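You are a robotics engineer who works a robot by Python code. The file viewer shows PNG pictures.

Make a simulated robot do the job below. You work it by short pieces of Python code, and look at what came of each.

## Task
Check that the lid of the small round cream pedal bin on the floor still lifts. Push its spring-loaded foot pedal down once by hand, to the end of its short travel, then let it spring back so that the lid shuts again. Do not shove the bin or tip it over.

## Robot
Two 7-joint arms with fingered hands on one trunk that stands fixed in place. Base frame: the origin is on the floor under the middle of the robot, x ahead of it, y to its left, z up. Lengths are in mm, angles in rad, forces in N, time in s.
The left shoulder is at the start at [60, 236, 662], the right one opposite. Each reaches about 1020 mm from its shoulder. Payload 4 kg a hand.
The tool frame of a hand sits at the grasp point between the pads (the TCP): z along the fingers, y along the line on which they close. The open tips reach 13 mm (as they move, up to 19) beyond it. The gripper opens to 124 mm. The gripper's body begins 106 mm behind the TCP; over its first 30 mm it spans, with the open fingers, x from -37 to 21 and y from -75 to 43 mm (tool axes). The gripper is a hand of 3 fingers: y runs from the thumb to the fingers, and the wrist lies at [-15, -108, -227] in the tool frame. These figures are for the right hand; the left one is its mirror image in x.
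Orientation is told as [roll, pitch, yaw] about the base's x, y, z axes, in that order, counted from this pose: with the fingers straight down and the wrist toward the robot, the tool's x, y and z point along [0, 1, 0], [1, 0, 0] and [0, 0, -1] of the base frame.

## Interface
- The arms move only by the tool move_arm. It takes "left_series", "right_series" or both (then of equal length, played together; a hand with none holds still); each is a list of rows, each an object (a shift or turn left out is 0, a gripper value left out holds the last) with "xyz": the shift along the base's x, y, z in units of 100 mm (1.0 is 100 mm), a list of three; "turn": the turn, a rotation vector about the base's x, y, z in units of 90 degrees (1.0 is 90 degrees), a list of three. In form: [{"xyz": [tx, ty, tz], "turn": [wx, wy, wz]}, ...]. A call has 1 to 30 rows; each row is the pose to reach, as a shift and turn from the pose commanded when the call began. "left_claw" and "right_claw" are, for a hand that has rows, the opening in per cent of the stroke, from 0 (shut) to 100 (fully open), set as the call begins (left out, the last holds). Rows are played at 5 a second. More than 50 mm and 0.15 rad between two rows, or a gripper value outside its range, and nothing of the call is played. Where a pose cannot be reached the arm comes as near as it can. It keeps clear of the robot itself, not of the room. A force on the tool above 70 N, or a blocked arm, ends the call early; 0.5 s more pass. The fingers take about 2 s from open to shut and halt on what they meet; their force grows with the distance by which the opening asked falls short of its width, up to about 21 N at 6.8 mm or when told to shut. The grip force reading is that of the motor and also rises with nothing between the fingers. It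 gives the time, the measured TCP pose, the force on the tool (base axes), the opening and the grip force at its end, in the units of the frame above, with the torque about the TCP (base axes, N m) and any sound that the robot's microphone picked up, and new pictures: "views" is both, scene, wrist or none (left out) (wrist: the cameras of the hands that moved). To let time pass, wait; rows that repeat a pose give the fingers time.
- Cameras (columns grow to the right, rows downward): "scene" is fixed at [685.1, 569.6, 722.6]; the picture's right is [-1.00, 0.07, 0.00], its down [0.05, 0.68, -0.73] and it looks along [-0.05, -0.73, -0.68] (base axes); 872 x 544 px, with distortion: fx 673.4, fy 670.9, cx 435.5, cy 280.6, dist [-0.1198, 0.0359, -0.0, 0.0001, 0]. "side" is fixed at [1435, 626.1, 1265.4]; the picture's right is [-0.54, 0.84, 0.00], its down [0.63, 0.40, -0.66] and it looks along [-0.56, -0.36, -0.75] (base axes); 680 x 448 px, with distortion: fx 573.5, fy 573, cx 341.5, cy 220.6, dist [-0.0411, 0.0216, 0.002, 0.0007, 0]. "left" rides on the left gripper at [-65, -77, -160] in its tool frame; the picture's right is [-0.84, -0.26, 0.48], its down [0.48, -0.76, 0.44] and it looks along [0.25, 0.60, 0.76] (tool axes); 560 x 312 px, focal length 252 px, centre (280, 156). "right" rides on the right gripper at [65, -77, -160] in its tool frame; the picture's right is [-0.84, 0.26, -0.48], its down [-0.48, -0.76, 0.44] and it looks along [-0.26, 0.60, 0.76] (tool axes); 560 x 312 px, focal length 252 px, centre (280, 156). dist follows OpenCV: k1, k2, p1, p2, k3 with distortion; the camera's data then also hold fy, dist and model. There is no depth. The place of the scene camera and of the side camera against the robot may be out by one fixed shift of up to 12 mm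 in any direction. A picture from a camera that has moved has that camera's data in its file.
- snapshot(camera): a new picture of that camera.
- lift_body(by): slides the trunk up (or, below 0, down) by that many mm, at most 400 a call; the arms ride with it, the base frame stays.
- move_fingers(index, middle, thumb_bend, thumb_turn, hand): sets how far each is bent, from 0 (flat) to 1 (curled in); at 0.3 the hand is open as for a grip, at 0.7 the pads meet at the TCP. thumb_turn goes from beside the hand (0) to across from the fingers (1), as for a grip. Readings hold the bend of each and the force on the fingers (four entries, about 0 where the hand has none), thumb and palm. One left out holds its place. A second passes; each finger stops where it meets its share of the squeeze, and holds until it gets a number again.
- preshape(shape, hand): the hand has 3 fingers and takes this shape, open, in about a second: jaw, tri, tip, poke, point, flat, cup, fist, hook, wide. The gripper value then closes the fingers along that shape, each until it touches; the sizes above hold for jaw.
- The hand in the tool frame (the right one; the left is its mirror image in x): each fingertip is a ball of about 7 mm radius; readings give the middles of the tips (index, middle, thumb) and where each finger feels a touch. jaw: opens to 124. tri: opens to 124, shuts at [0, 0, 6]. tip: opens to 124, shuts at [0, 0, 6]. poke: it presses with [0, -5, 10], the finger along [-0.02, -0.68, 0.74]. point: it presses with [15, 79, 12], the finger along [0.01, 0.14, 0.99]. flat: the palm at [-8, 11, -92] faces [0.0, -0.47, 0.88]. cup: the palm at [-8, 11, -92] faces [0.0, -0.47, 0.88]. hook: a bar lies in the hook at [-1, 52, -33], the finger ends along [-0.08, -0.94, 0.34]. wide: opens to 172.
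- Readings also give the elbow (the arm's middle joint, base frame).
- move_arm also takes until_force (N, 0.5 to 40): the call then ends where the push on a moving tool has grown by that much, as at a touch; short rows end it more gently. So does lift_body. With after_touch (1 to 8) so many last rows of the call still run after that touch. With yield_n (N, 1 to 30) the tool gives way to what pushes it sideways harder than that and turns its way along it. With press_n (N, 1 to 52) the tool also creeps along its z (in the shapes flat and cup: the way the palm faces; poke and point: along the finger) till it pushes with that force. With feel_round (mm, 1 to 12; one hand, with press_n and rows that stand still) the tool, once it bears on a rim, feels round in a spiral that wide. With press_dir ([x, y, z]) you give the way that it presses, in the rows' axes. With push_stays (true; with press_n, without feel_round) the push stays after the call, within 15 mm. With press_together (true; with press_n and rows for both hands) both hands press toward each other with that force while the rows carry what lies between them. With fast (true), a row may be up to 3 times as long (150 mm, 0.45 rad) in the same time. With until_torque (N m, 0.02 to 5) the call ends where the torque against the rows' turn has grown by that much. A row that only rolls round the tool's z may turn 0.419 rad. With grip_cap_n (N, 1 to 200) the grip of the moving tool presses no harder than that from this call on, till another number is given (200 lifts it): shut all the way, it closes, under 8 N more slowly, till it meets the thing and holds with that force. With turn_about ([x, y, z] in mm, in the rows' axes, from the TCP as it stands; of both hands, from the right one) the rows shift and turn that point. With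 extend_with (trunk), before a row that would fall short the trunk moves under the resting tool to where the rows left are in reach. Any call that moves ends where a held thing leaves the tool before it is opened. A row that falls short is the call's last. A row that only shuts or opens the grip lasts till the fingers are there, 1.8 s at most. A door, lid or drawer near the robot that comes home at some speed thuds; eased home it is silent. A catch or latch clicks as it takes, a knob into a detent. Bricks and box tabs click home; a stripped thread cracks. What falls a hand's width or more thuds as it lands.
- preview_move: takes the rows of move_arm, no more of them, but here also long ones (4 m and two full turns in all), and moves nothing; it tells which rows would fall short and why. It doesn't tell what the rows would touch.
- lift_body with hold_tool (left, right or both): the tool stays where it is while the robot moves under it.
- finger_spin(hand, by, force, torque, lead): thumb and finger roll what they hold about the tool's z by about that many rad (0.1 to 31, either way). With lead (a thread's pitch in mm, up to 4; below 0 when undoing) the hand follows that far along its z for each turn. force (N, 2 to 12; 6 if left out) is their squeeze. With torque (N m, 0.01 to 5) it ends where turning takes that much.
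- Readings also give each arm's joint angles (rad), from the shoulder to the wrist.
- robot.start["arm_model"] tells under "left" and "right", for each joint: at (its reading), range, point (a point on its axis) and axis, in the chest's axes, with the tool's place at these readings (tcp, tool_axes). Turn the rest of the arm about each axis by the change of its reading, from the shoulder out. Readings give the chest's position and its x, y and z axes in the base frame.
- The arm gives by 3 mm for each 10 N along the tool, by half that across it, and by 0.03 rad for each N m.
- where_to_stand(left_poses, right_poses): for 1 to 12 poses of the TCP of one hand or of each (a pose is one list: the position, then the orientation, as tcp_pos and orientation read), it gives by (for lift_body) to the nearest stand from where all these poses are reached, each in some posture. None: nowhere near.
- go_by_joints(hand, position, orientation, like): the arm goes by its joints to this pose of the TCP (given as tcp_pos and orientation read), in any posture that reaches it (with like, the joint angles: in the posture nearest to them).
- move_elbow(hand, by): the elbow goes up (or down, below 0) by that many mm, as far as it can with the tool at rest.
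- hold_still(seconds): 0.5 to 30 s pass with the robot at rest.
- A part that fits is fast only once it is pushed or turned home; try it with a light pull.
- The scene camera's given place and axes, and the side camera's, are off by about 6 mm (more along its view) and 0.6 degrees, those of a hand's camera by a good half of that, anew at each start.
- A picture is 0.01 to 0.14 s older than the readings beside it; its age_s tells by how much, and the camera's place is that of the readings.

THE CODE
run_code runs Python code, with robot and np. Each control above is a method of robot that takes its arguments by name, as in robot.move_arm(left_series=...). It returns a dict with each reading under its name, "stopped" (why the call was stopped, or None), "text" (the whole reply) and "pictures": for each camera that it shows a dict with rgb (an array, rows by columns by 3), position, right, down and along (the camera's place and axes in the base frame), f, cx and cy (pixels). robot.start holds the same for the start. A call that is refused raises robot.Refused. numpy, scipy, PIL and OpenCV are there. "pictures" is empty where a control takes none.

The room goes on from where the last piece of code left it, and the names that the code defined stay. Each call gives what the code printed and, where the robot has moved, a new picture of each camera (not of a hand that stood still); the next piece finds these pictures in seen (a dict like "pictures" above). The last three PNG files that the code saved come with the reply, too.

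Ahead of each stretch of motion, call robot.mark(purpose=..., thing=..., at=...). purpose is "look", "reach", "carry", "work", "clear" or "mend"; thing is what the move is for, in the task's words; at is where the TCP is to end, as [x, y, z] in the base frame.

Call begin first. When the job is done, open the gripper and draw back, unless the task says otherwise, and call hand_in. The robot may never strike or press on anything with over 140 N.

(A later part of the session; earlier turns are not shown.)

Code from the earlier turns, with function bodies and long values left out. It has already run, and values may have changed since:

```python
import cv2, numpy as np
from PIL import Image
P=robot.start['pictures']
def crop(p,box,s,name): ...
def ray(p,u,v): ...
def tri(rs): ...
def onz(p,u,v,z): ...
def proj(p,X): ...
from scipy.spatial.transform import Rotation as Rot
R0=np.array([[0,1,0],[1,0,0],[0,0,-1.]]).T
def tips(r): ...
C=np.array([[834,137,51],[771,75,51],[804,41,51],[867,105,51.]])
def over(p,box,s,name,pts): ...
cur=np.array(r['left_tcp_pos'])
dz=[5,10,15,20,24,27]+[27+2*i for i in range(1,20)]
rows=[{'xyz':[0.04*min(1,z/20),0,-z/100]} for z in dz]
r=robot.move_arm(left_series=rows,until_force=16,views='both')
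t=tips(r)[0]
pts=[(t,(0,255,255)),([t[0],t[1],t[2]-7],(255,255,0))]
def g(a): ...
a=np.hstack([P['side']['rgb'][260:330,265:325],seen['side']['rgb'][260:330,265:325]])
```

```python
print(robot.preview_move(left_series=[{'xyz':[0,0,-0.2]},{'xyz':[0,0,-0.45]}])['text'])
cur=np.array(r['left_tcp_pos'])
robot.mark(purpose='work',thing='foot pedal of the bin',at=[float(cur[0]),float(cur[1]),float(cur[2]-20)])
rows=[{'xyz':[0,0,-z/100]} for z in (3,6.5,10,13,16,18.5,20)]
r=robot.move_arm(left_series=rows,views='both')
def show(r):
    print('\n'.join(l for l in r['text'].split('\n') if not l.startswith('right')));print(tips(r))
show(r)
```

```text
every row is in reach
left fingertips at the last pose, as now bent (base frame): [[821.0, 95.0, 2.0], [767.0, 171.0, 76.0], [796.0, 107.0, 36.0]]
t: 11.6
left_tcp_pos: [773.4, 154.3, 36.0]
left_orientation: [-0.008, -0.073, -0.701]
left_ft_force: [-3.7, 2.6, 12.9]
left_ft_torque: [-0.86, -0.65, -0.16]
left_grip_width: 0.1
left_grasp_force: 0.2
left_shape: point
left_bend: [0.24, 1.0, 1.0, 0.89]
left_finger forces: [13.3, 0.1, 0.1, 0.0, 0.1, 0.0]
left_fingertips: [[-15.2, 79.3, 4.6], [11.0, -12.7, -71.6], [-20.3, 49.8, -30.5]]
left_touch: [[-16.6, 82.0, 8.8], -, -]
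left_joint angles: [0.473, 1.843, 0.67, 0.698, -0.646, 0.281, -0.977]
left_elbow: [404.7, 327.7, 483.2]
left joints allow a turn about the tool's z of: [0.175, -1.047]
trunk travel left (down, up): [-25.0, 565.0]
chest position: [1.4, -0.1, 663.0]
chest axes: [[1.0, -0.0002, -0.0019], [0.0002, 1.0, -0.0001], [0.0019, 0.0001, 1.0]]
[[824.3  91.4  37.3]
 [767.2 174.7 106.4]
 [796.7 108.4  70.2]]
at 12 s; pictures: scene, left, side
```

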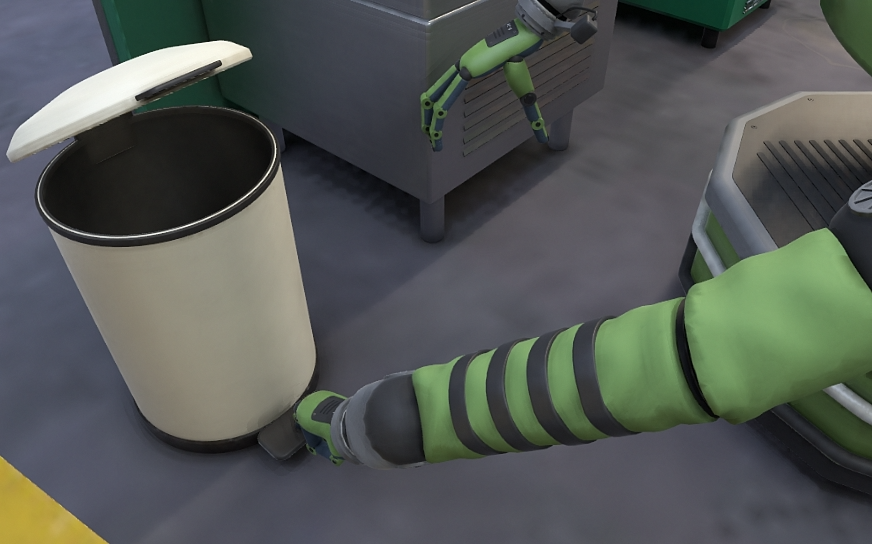

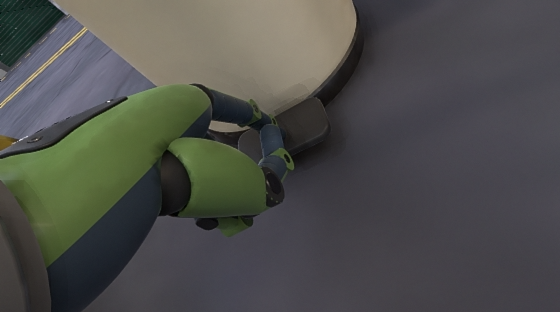

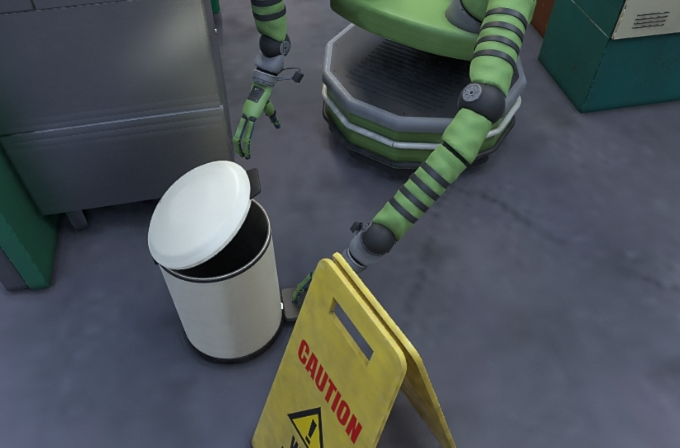

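```python
cur=np.array(r['left_tcp_pos'])
robot.mark(purpose='work',thing='foot pedal of the bin',at=[float(cur[0]),float(cur[1]),float(cur[2]-18)])
rows=[{'xyz':[0,0,-z/100]} for z in (3,6,9,12,14.5,16.5,18)]
r=robot.move_arm(left_series=rows,views='both')
show(r)
```

```text
t: 13.8
left_tcp_pos: [774.4, 153.5, 19.7]
left_orientation: [-0.008, -0.075, -0.701]
left_ft_force: [-2.9, 2.0, 14.9]
left_ft_torque: [-0.98, -0.79, -0.09]
left_grip_width: 0.1
left_grasp_force: 0.1
left_shape: point
left_bend: [0.24, 1.0, 1.0, 0.89]
left_finger forces: [15.1, 0.0, 0.1, 0.0, 0.0, 0.0]
left_fingertips: [[-15.2, 79.3, 3.5], [11.0, -12.7, -71.6], [-20.3, 49.8, -30.5]]
left_touch: [[-17.7, 84.0, 9.1], -, -]
left_joint angles: [0.461, 1.922, 0.744, 0.572, -0.63, 0.332, -1.077]
left_elbow: [399.6, 308.8, 459.3]
left joints allow a turn about the tool's z of: [0.0, -1.047]
trunk travel left (down, up): [-25.0, 565.0]
chest position: [1.3, -0.1, 663.1]
chest axes: [[1.0, 0.0, -0.0018], [0.0, 1.0, -0.0001], [0.0018, 0.0001, 1.0]]
heard: click
[[825.2  90.7  22.3]
 [768.1 174.   90.1]
 [797.7 107.6  54. ]]
at 14 s; pictures: scene, left, side
```

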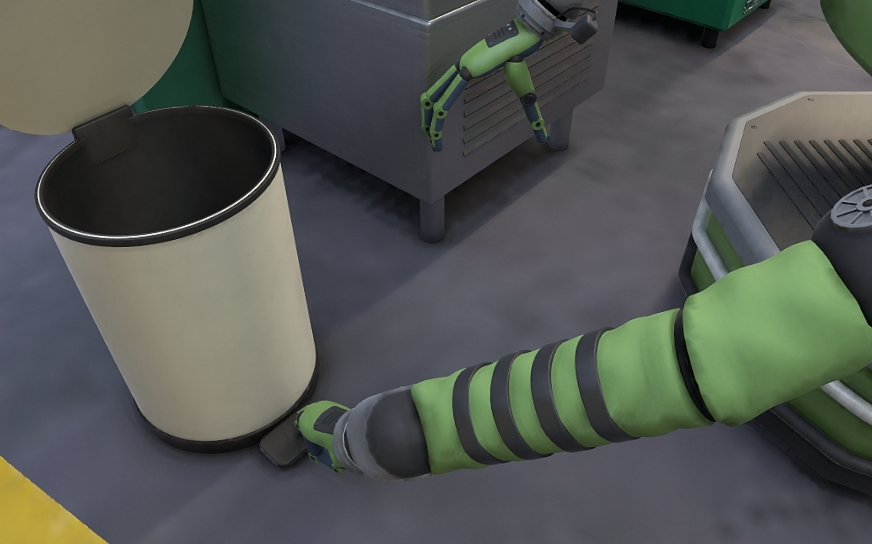

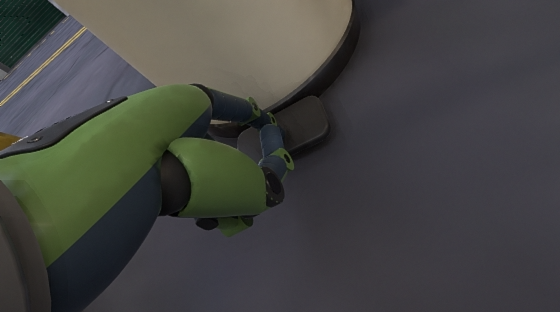

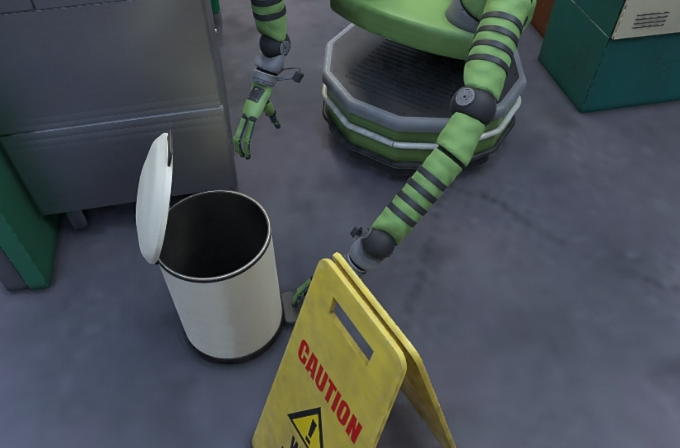

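```python
prev=dict(seen)
cur=np.array(r['left_tcp_pos'])
robot.mark(purpose='work',thing='foot pedal of the bin',at=[float(cur[0]),float(cur[1]),float(cur[2]-4)])
rows=[{'xyz':[0,0,-z/100]} for z in (2.5,5,7)]
r=robot.move_arm(left_series=rows,views='both')
show(r)
```

```text
t: 14.8
left_tcp_pos: [777.3, 153.3, 17.9]
left_orientation: [-0.01, -0.103, -0.702]
left_ft_force: [-9.1, 4.6, 25.3]
left_ft_torque: [-1.69, -1.33, -0.34]
left_grip_width: 0.1
left_grasp_force: 0.0
left_shape: point
left_bend: [0.25, 1.0, 1.0, 0.89]
left_finger forces: [26.9, 0.1, 0.0, 0.0, 0.0, 0.0]
left_fingertips: [[-16.8, 77.1, 5.0], [11.0, -12.7, -71.6], [-20.3, 49.8, -30.5]]
left_touch: [[-17.1, 82.3, 9.9], -, -]
left_joint angles: [0.469, 1.946, 0.799, 0.541, -0.613, 0.346, -1.154]
left_elbow: [395.1, 305.9, 453.5]
left joints allow a turn about the tool's z of: [0.0, 0.0]
trunk travel left (down, up): [-25.0, 565.0]
chest position: [0.8, 0.4, 663.2]
chest axes: [[1.0, 0.0003, -0.0011], [-0.0003, 1.0, 0.0], [0.0011, 0.0, 1.0]]
[[825.4  90.6  21. ]
 [769.6 175.1  87.7]
 [799.8 108.1  53.6]]
at 15 s; pictures: scene, side
```

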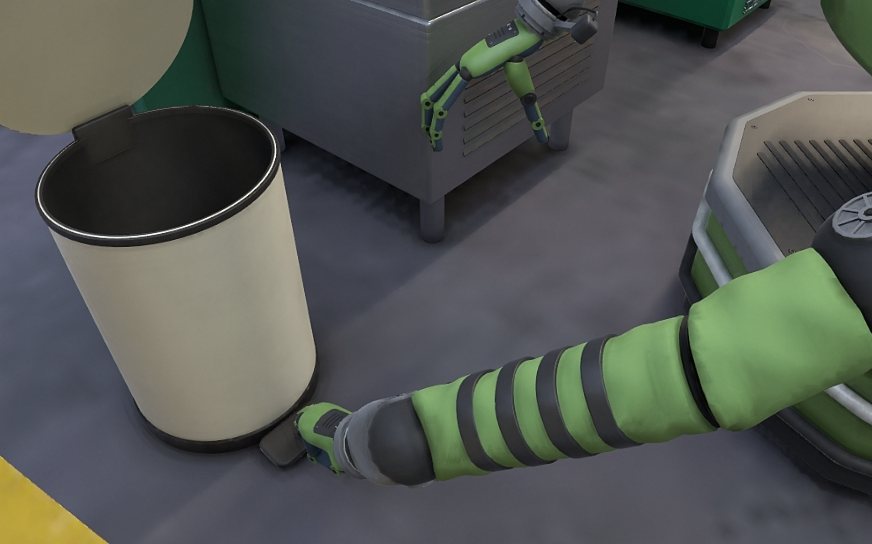

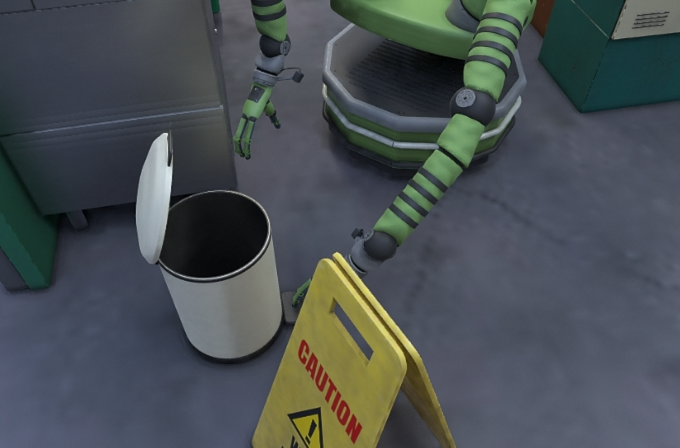

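```python
cur=np.array(r['left_tcp_pos'])
path=[(0,0,z) for z in (6,13,20,26,32,38,44,52)]+[(-3,2,66),(-14,9,86),(-35,21,109),(-62,35,131),(-90,49,149),(-112,59,161),(-125,64,167),(-130,66,170)]
robot.mark(purpose='clear',thing='foot pedal of the bin',at=[float(x) for x in cur+np.array(path[-1])-[8,0,11]])
r=robot.move_arm(left_series=[{'xyz':[a/100 for a in p]} for p in path],views='none')
show(r)
if r['stopped'] is None:
    r=robot.preshape(shape='jaw',hand='left');show(r)
```

```text
t: 18.4
left_tcp_pos: [642.3, 219.0, 174.0]
left_orientation: [-0.004, -0.037, -0.699]
left_ft_force: [0.5, -0.2, 0.3]
left_ft_torque: [0.02, -0.02, 0.0]
left_grip_width: 0.1
left_grasp_force: 0.1
left_shape: point
left_bend: [0.25, 1.0, 1.0, 0.89]
left_finger forces: [0.1, 0.0, 0.0, 0.0, 0.0, 0.1]
left_fingertips: [[-15.0, 77.1, 4.8], [11.0, -12.7, -71.6], [-20.3, 49.8, -30.5]]
left_joint angles: [0.504, 1.187, 0.26, 1.684, -0.576, -0.154, -0.66]
left_elbow: [400.0, 439.8, 709.9]
left joints allow a turn about the tool's z of: [2.967, -6.283]
trunk travel left (down, up): [-25.0, 565.0]
chest position: [1.5, 0.8, 662.5]
chest axes: [[1.0, 0.0, -0.0026], [0.0, 1.0, -0.0005], [0.0026, 0.0005, 1.0]]
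heard: thud
[[691.7 157.8 172.1]
 [637.8 237.5 245. ]
 [666.5 172.3 206.4]]
t: 19.3
left_tcp_pos: [642.5, 218.7, 173.9]
left_orientation: [-0.005, -0.037, -0.699]
left_ft_force: [-0.6, -0.5, 0.5]
left_ft_torque: [0.01, 0.02, 0.03]
left_grip_width: 113.9
left_grasp_force: 0.1
left_shape: jaw
left_bend: [0.3, 0.37, 0.33, 0.98]
left_finger forces: [0.1, 0.0, 0.1, 0.0, 0.0, 0.0]
left_fingertips: [[-7.4, 68.8, 5.4], [8.9, 57.9, 5.4], [-1.1, -62.0, 4.9]]
left_joint angles: [0.504, 1.189, 0.262, 1.682, -0.576, -0.15, -0.658]
left_elbow: [400.0, 439.8, 709.9]
trunk travel left (down, up): [-25.0, 565.0]
chest position: [1.5, 0.8, 662.5]
chest axes: [[1.0, 0.0, -0.0026], [0.0, 1.0, -0.0005], [0.0026, 0.0005, 1.0]]
[[690.5 168.6 171.1]
 [692.7 188.1 170.6]
 [594.5 257.6 166.7]]
at 19 s; pictures: scene, left, side
```

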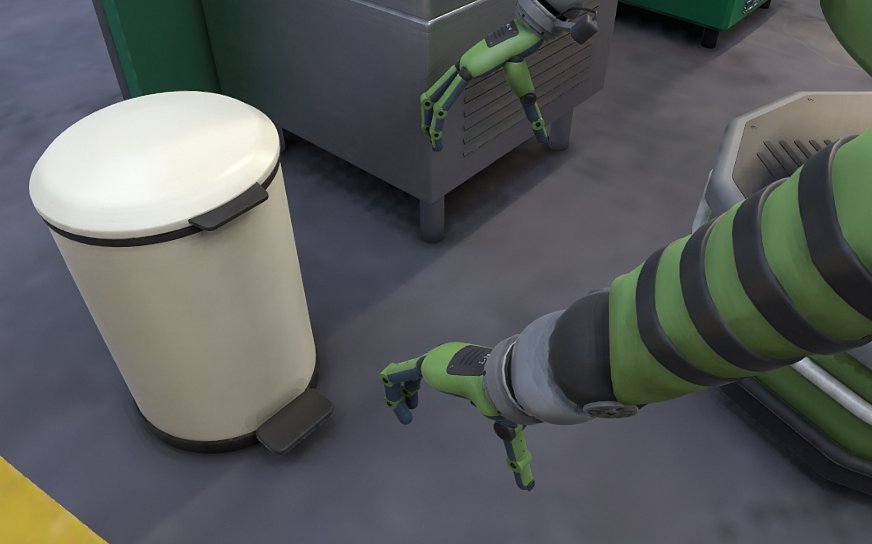

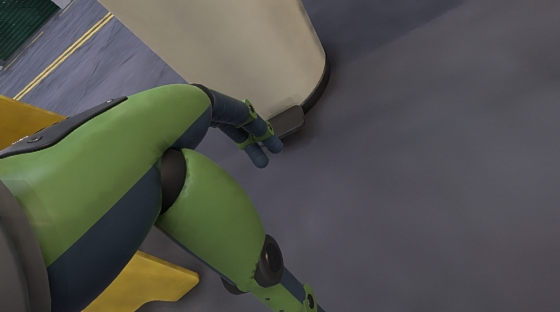

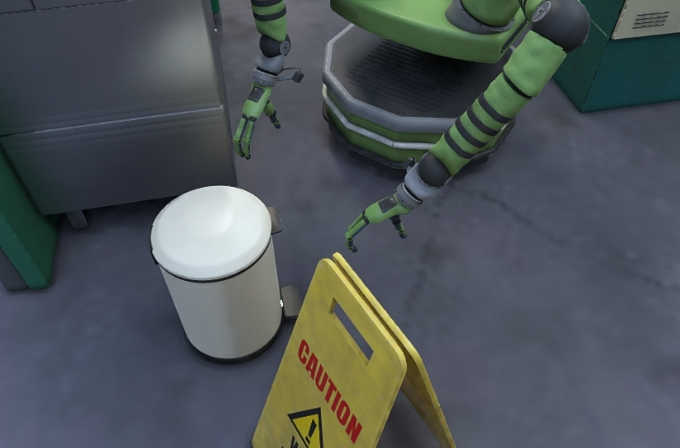

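```python
for cam,name,(x0,y0,x1,y1) in [('scene','bin',(20,80,345,465)),('scene','pedal',(245,380,345,465)),('side','bin',(140,175,305,370)),('side','sign',(270,260,450,445))]:
    a=cv2.cvtColor(P[cam]['rgb'],cv2.COLOR_RGB2GRAY)[y0:y1,x0:x1].astype(np.float32)
    b=cv2.cvtColor(seen[cam]['rgb'],cv2.COLOR_RGB2GRAY)[y0:y1,x0:x1].astype(np.float32)
    print(cam,name,np.round(cv2.phaseCorrelate(a.copy(),b.copy())[0],2),round(float(np.abs(a-b).mean()),2))
```

```text
scene bin [-0. -0.] 1.48
scene pedal [0.  0.1] 1.18
side bin [-0.  0.] 0.99
side sign [0. 0.] 1.18
at 19 s; pictures: none, as the robot has not moved
```

Request:
hand_in()

```text
Handed in.
```

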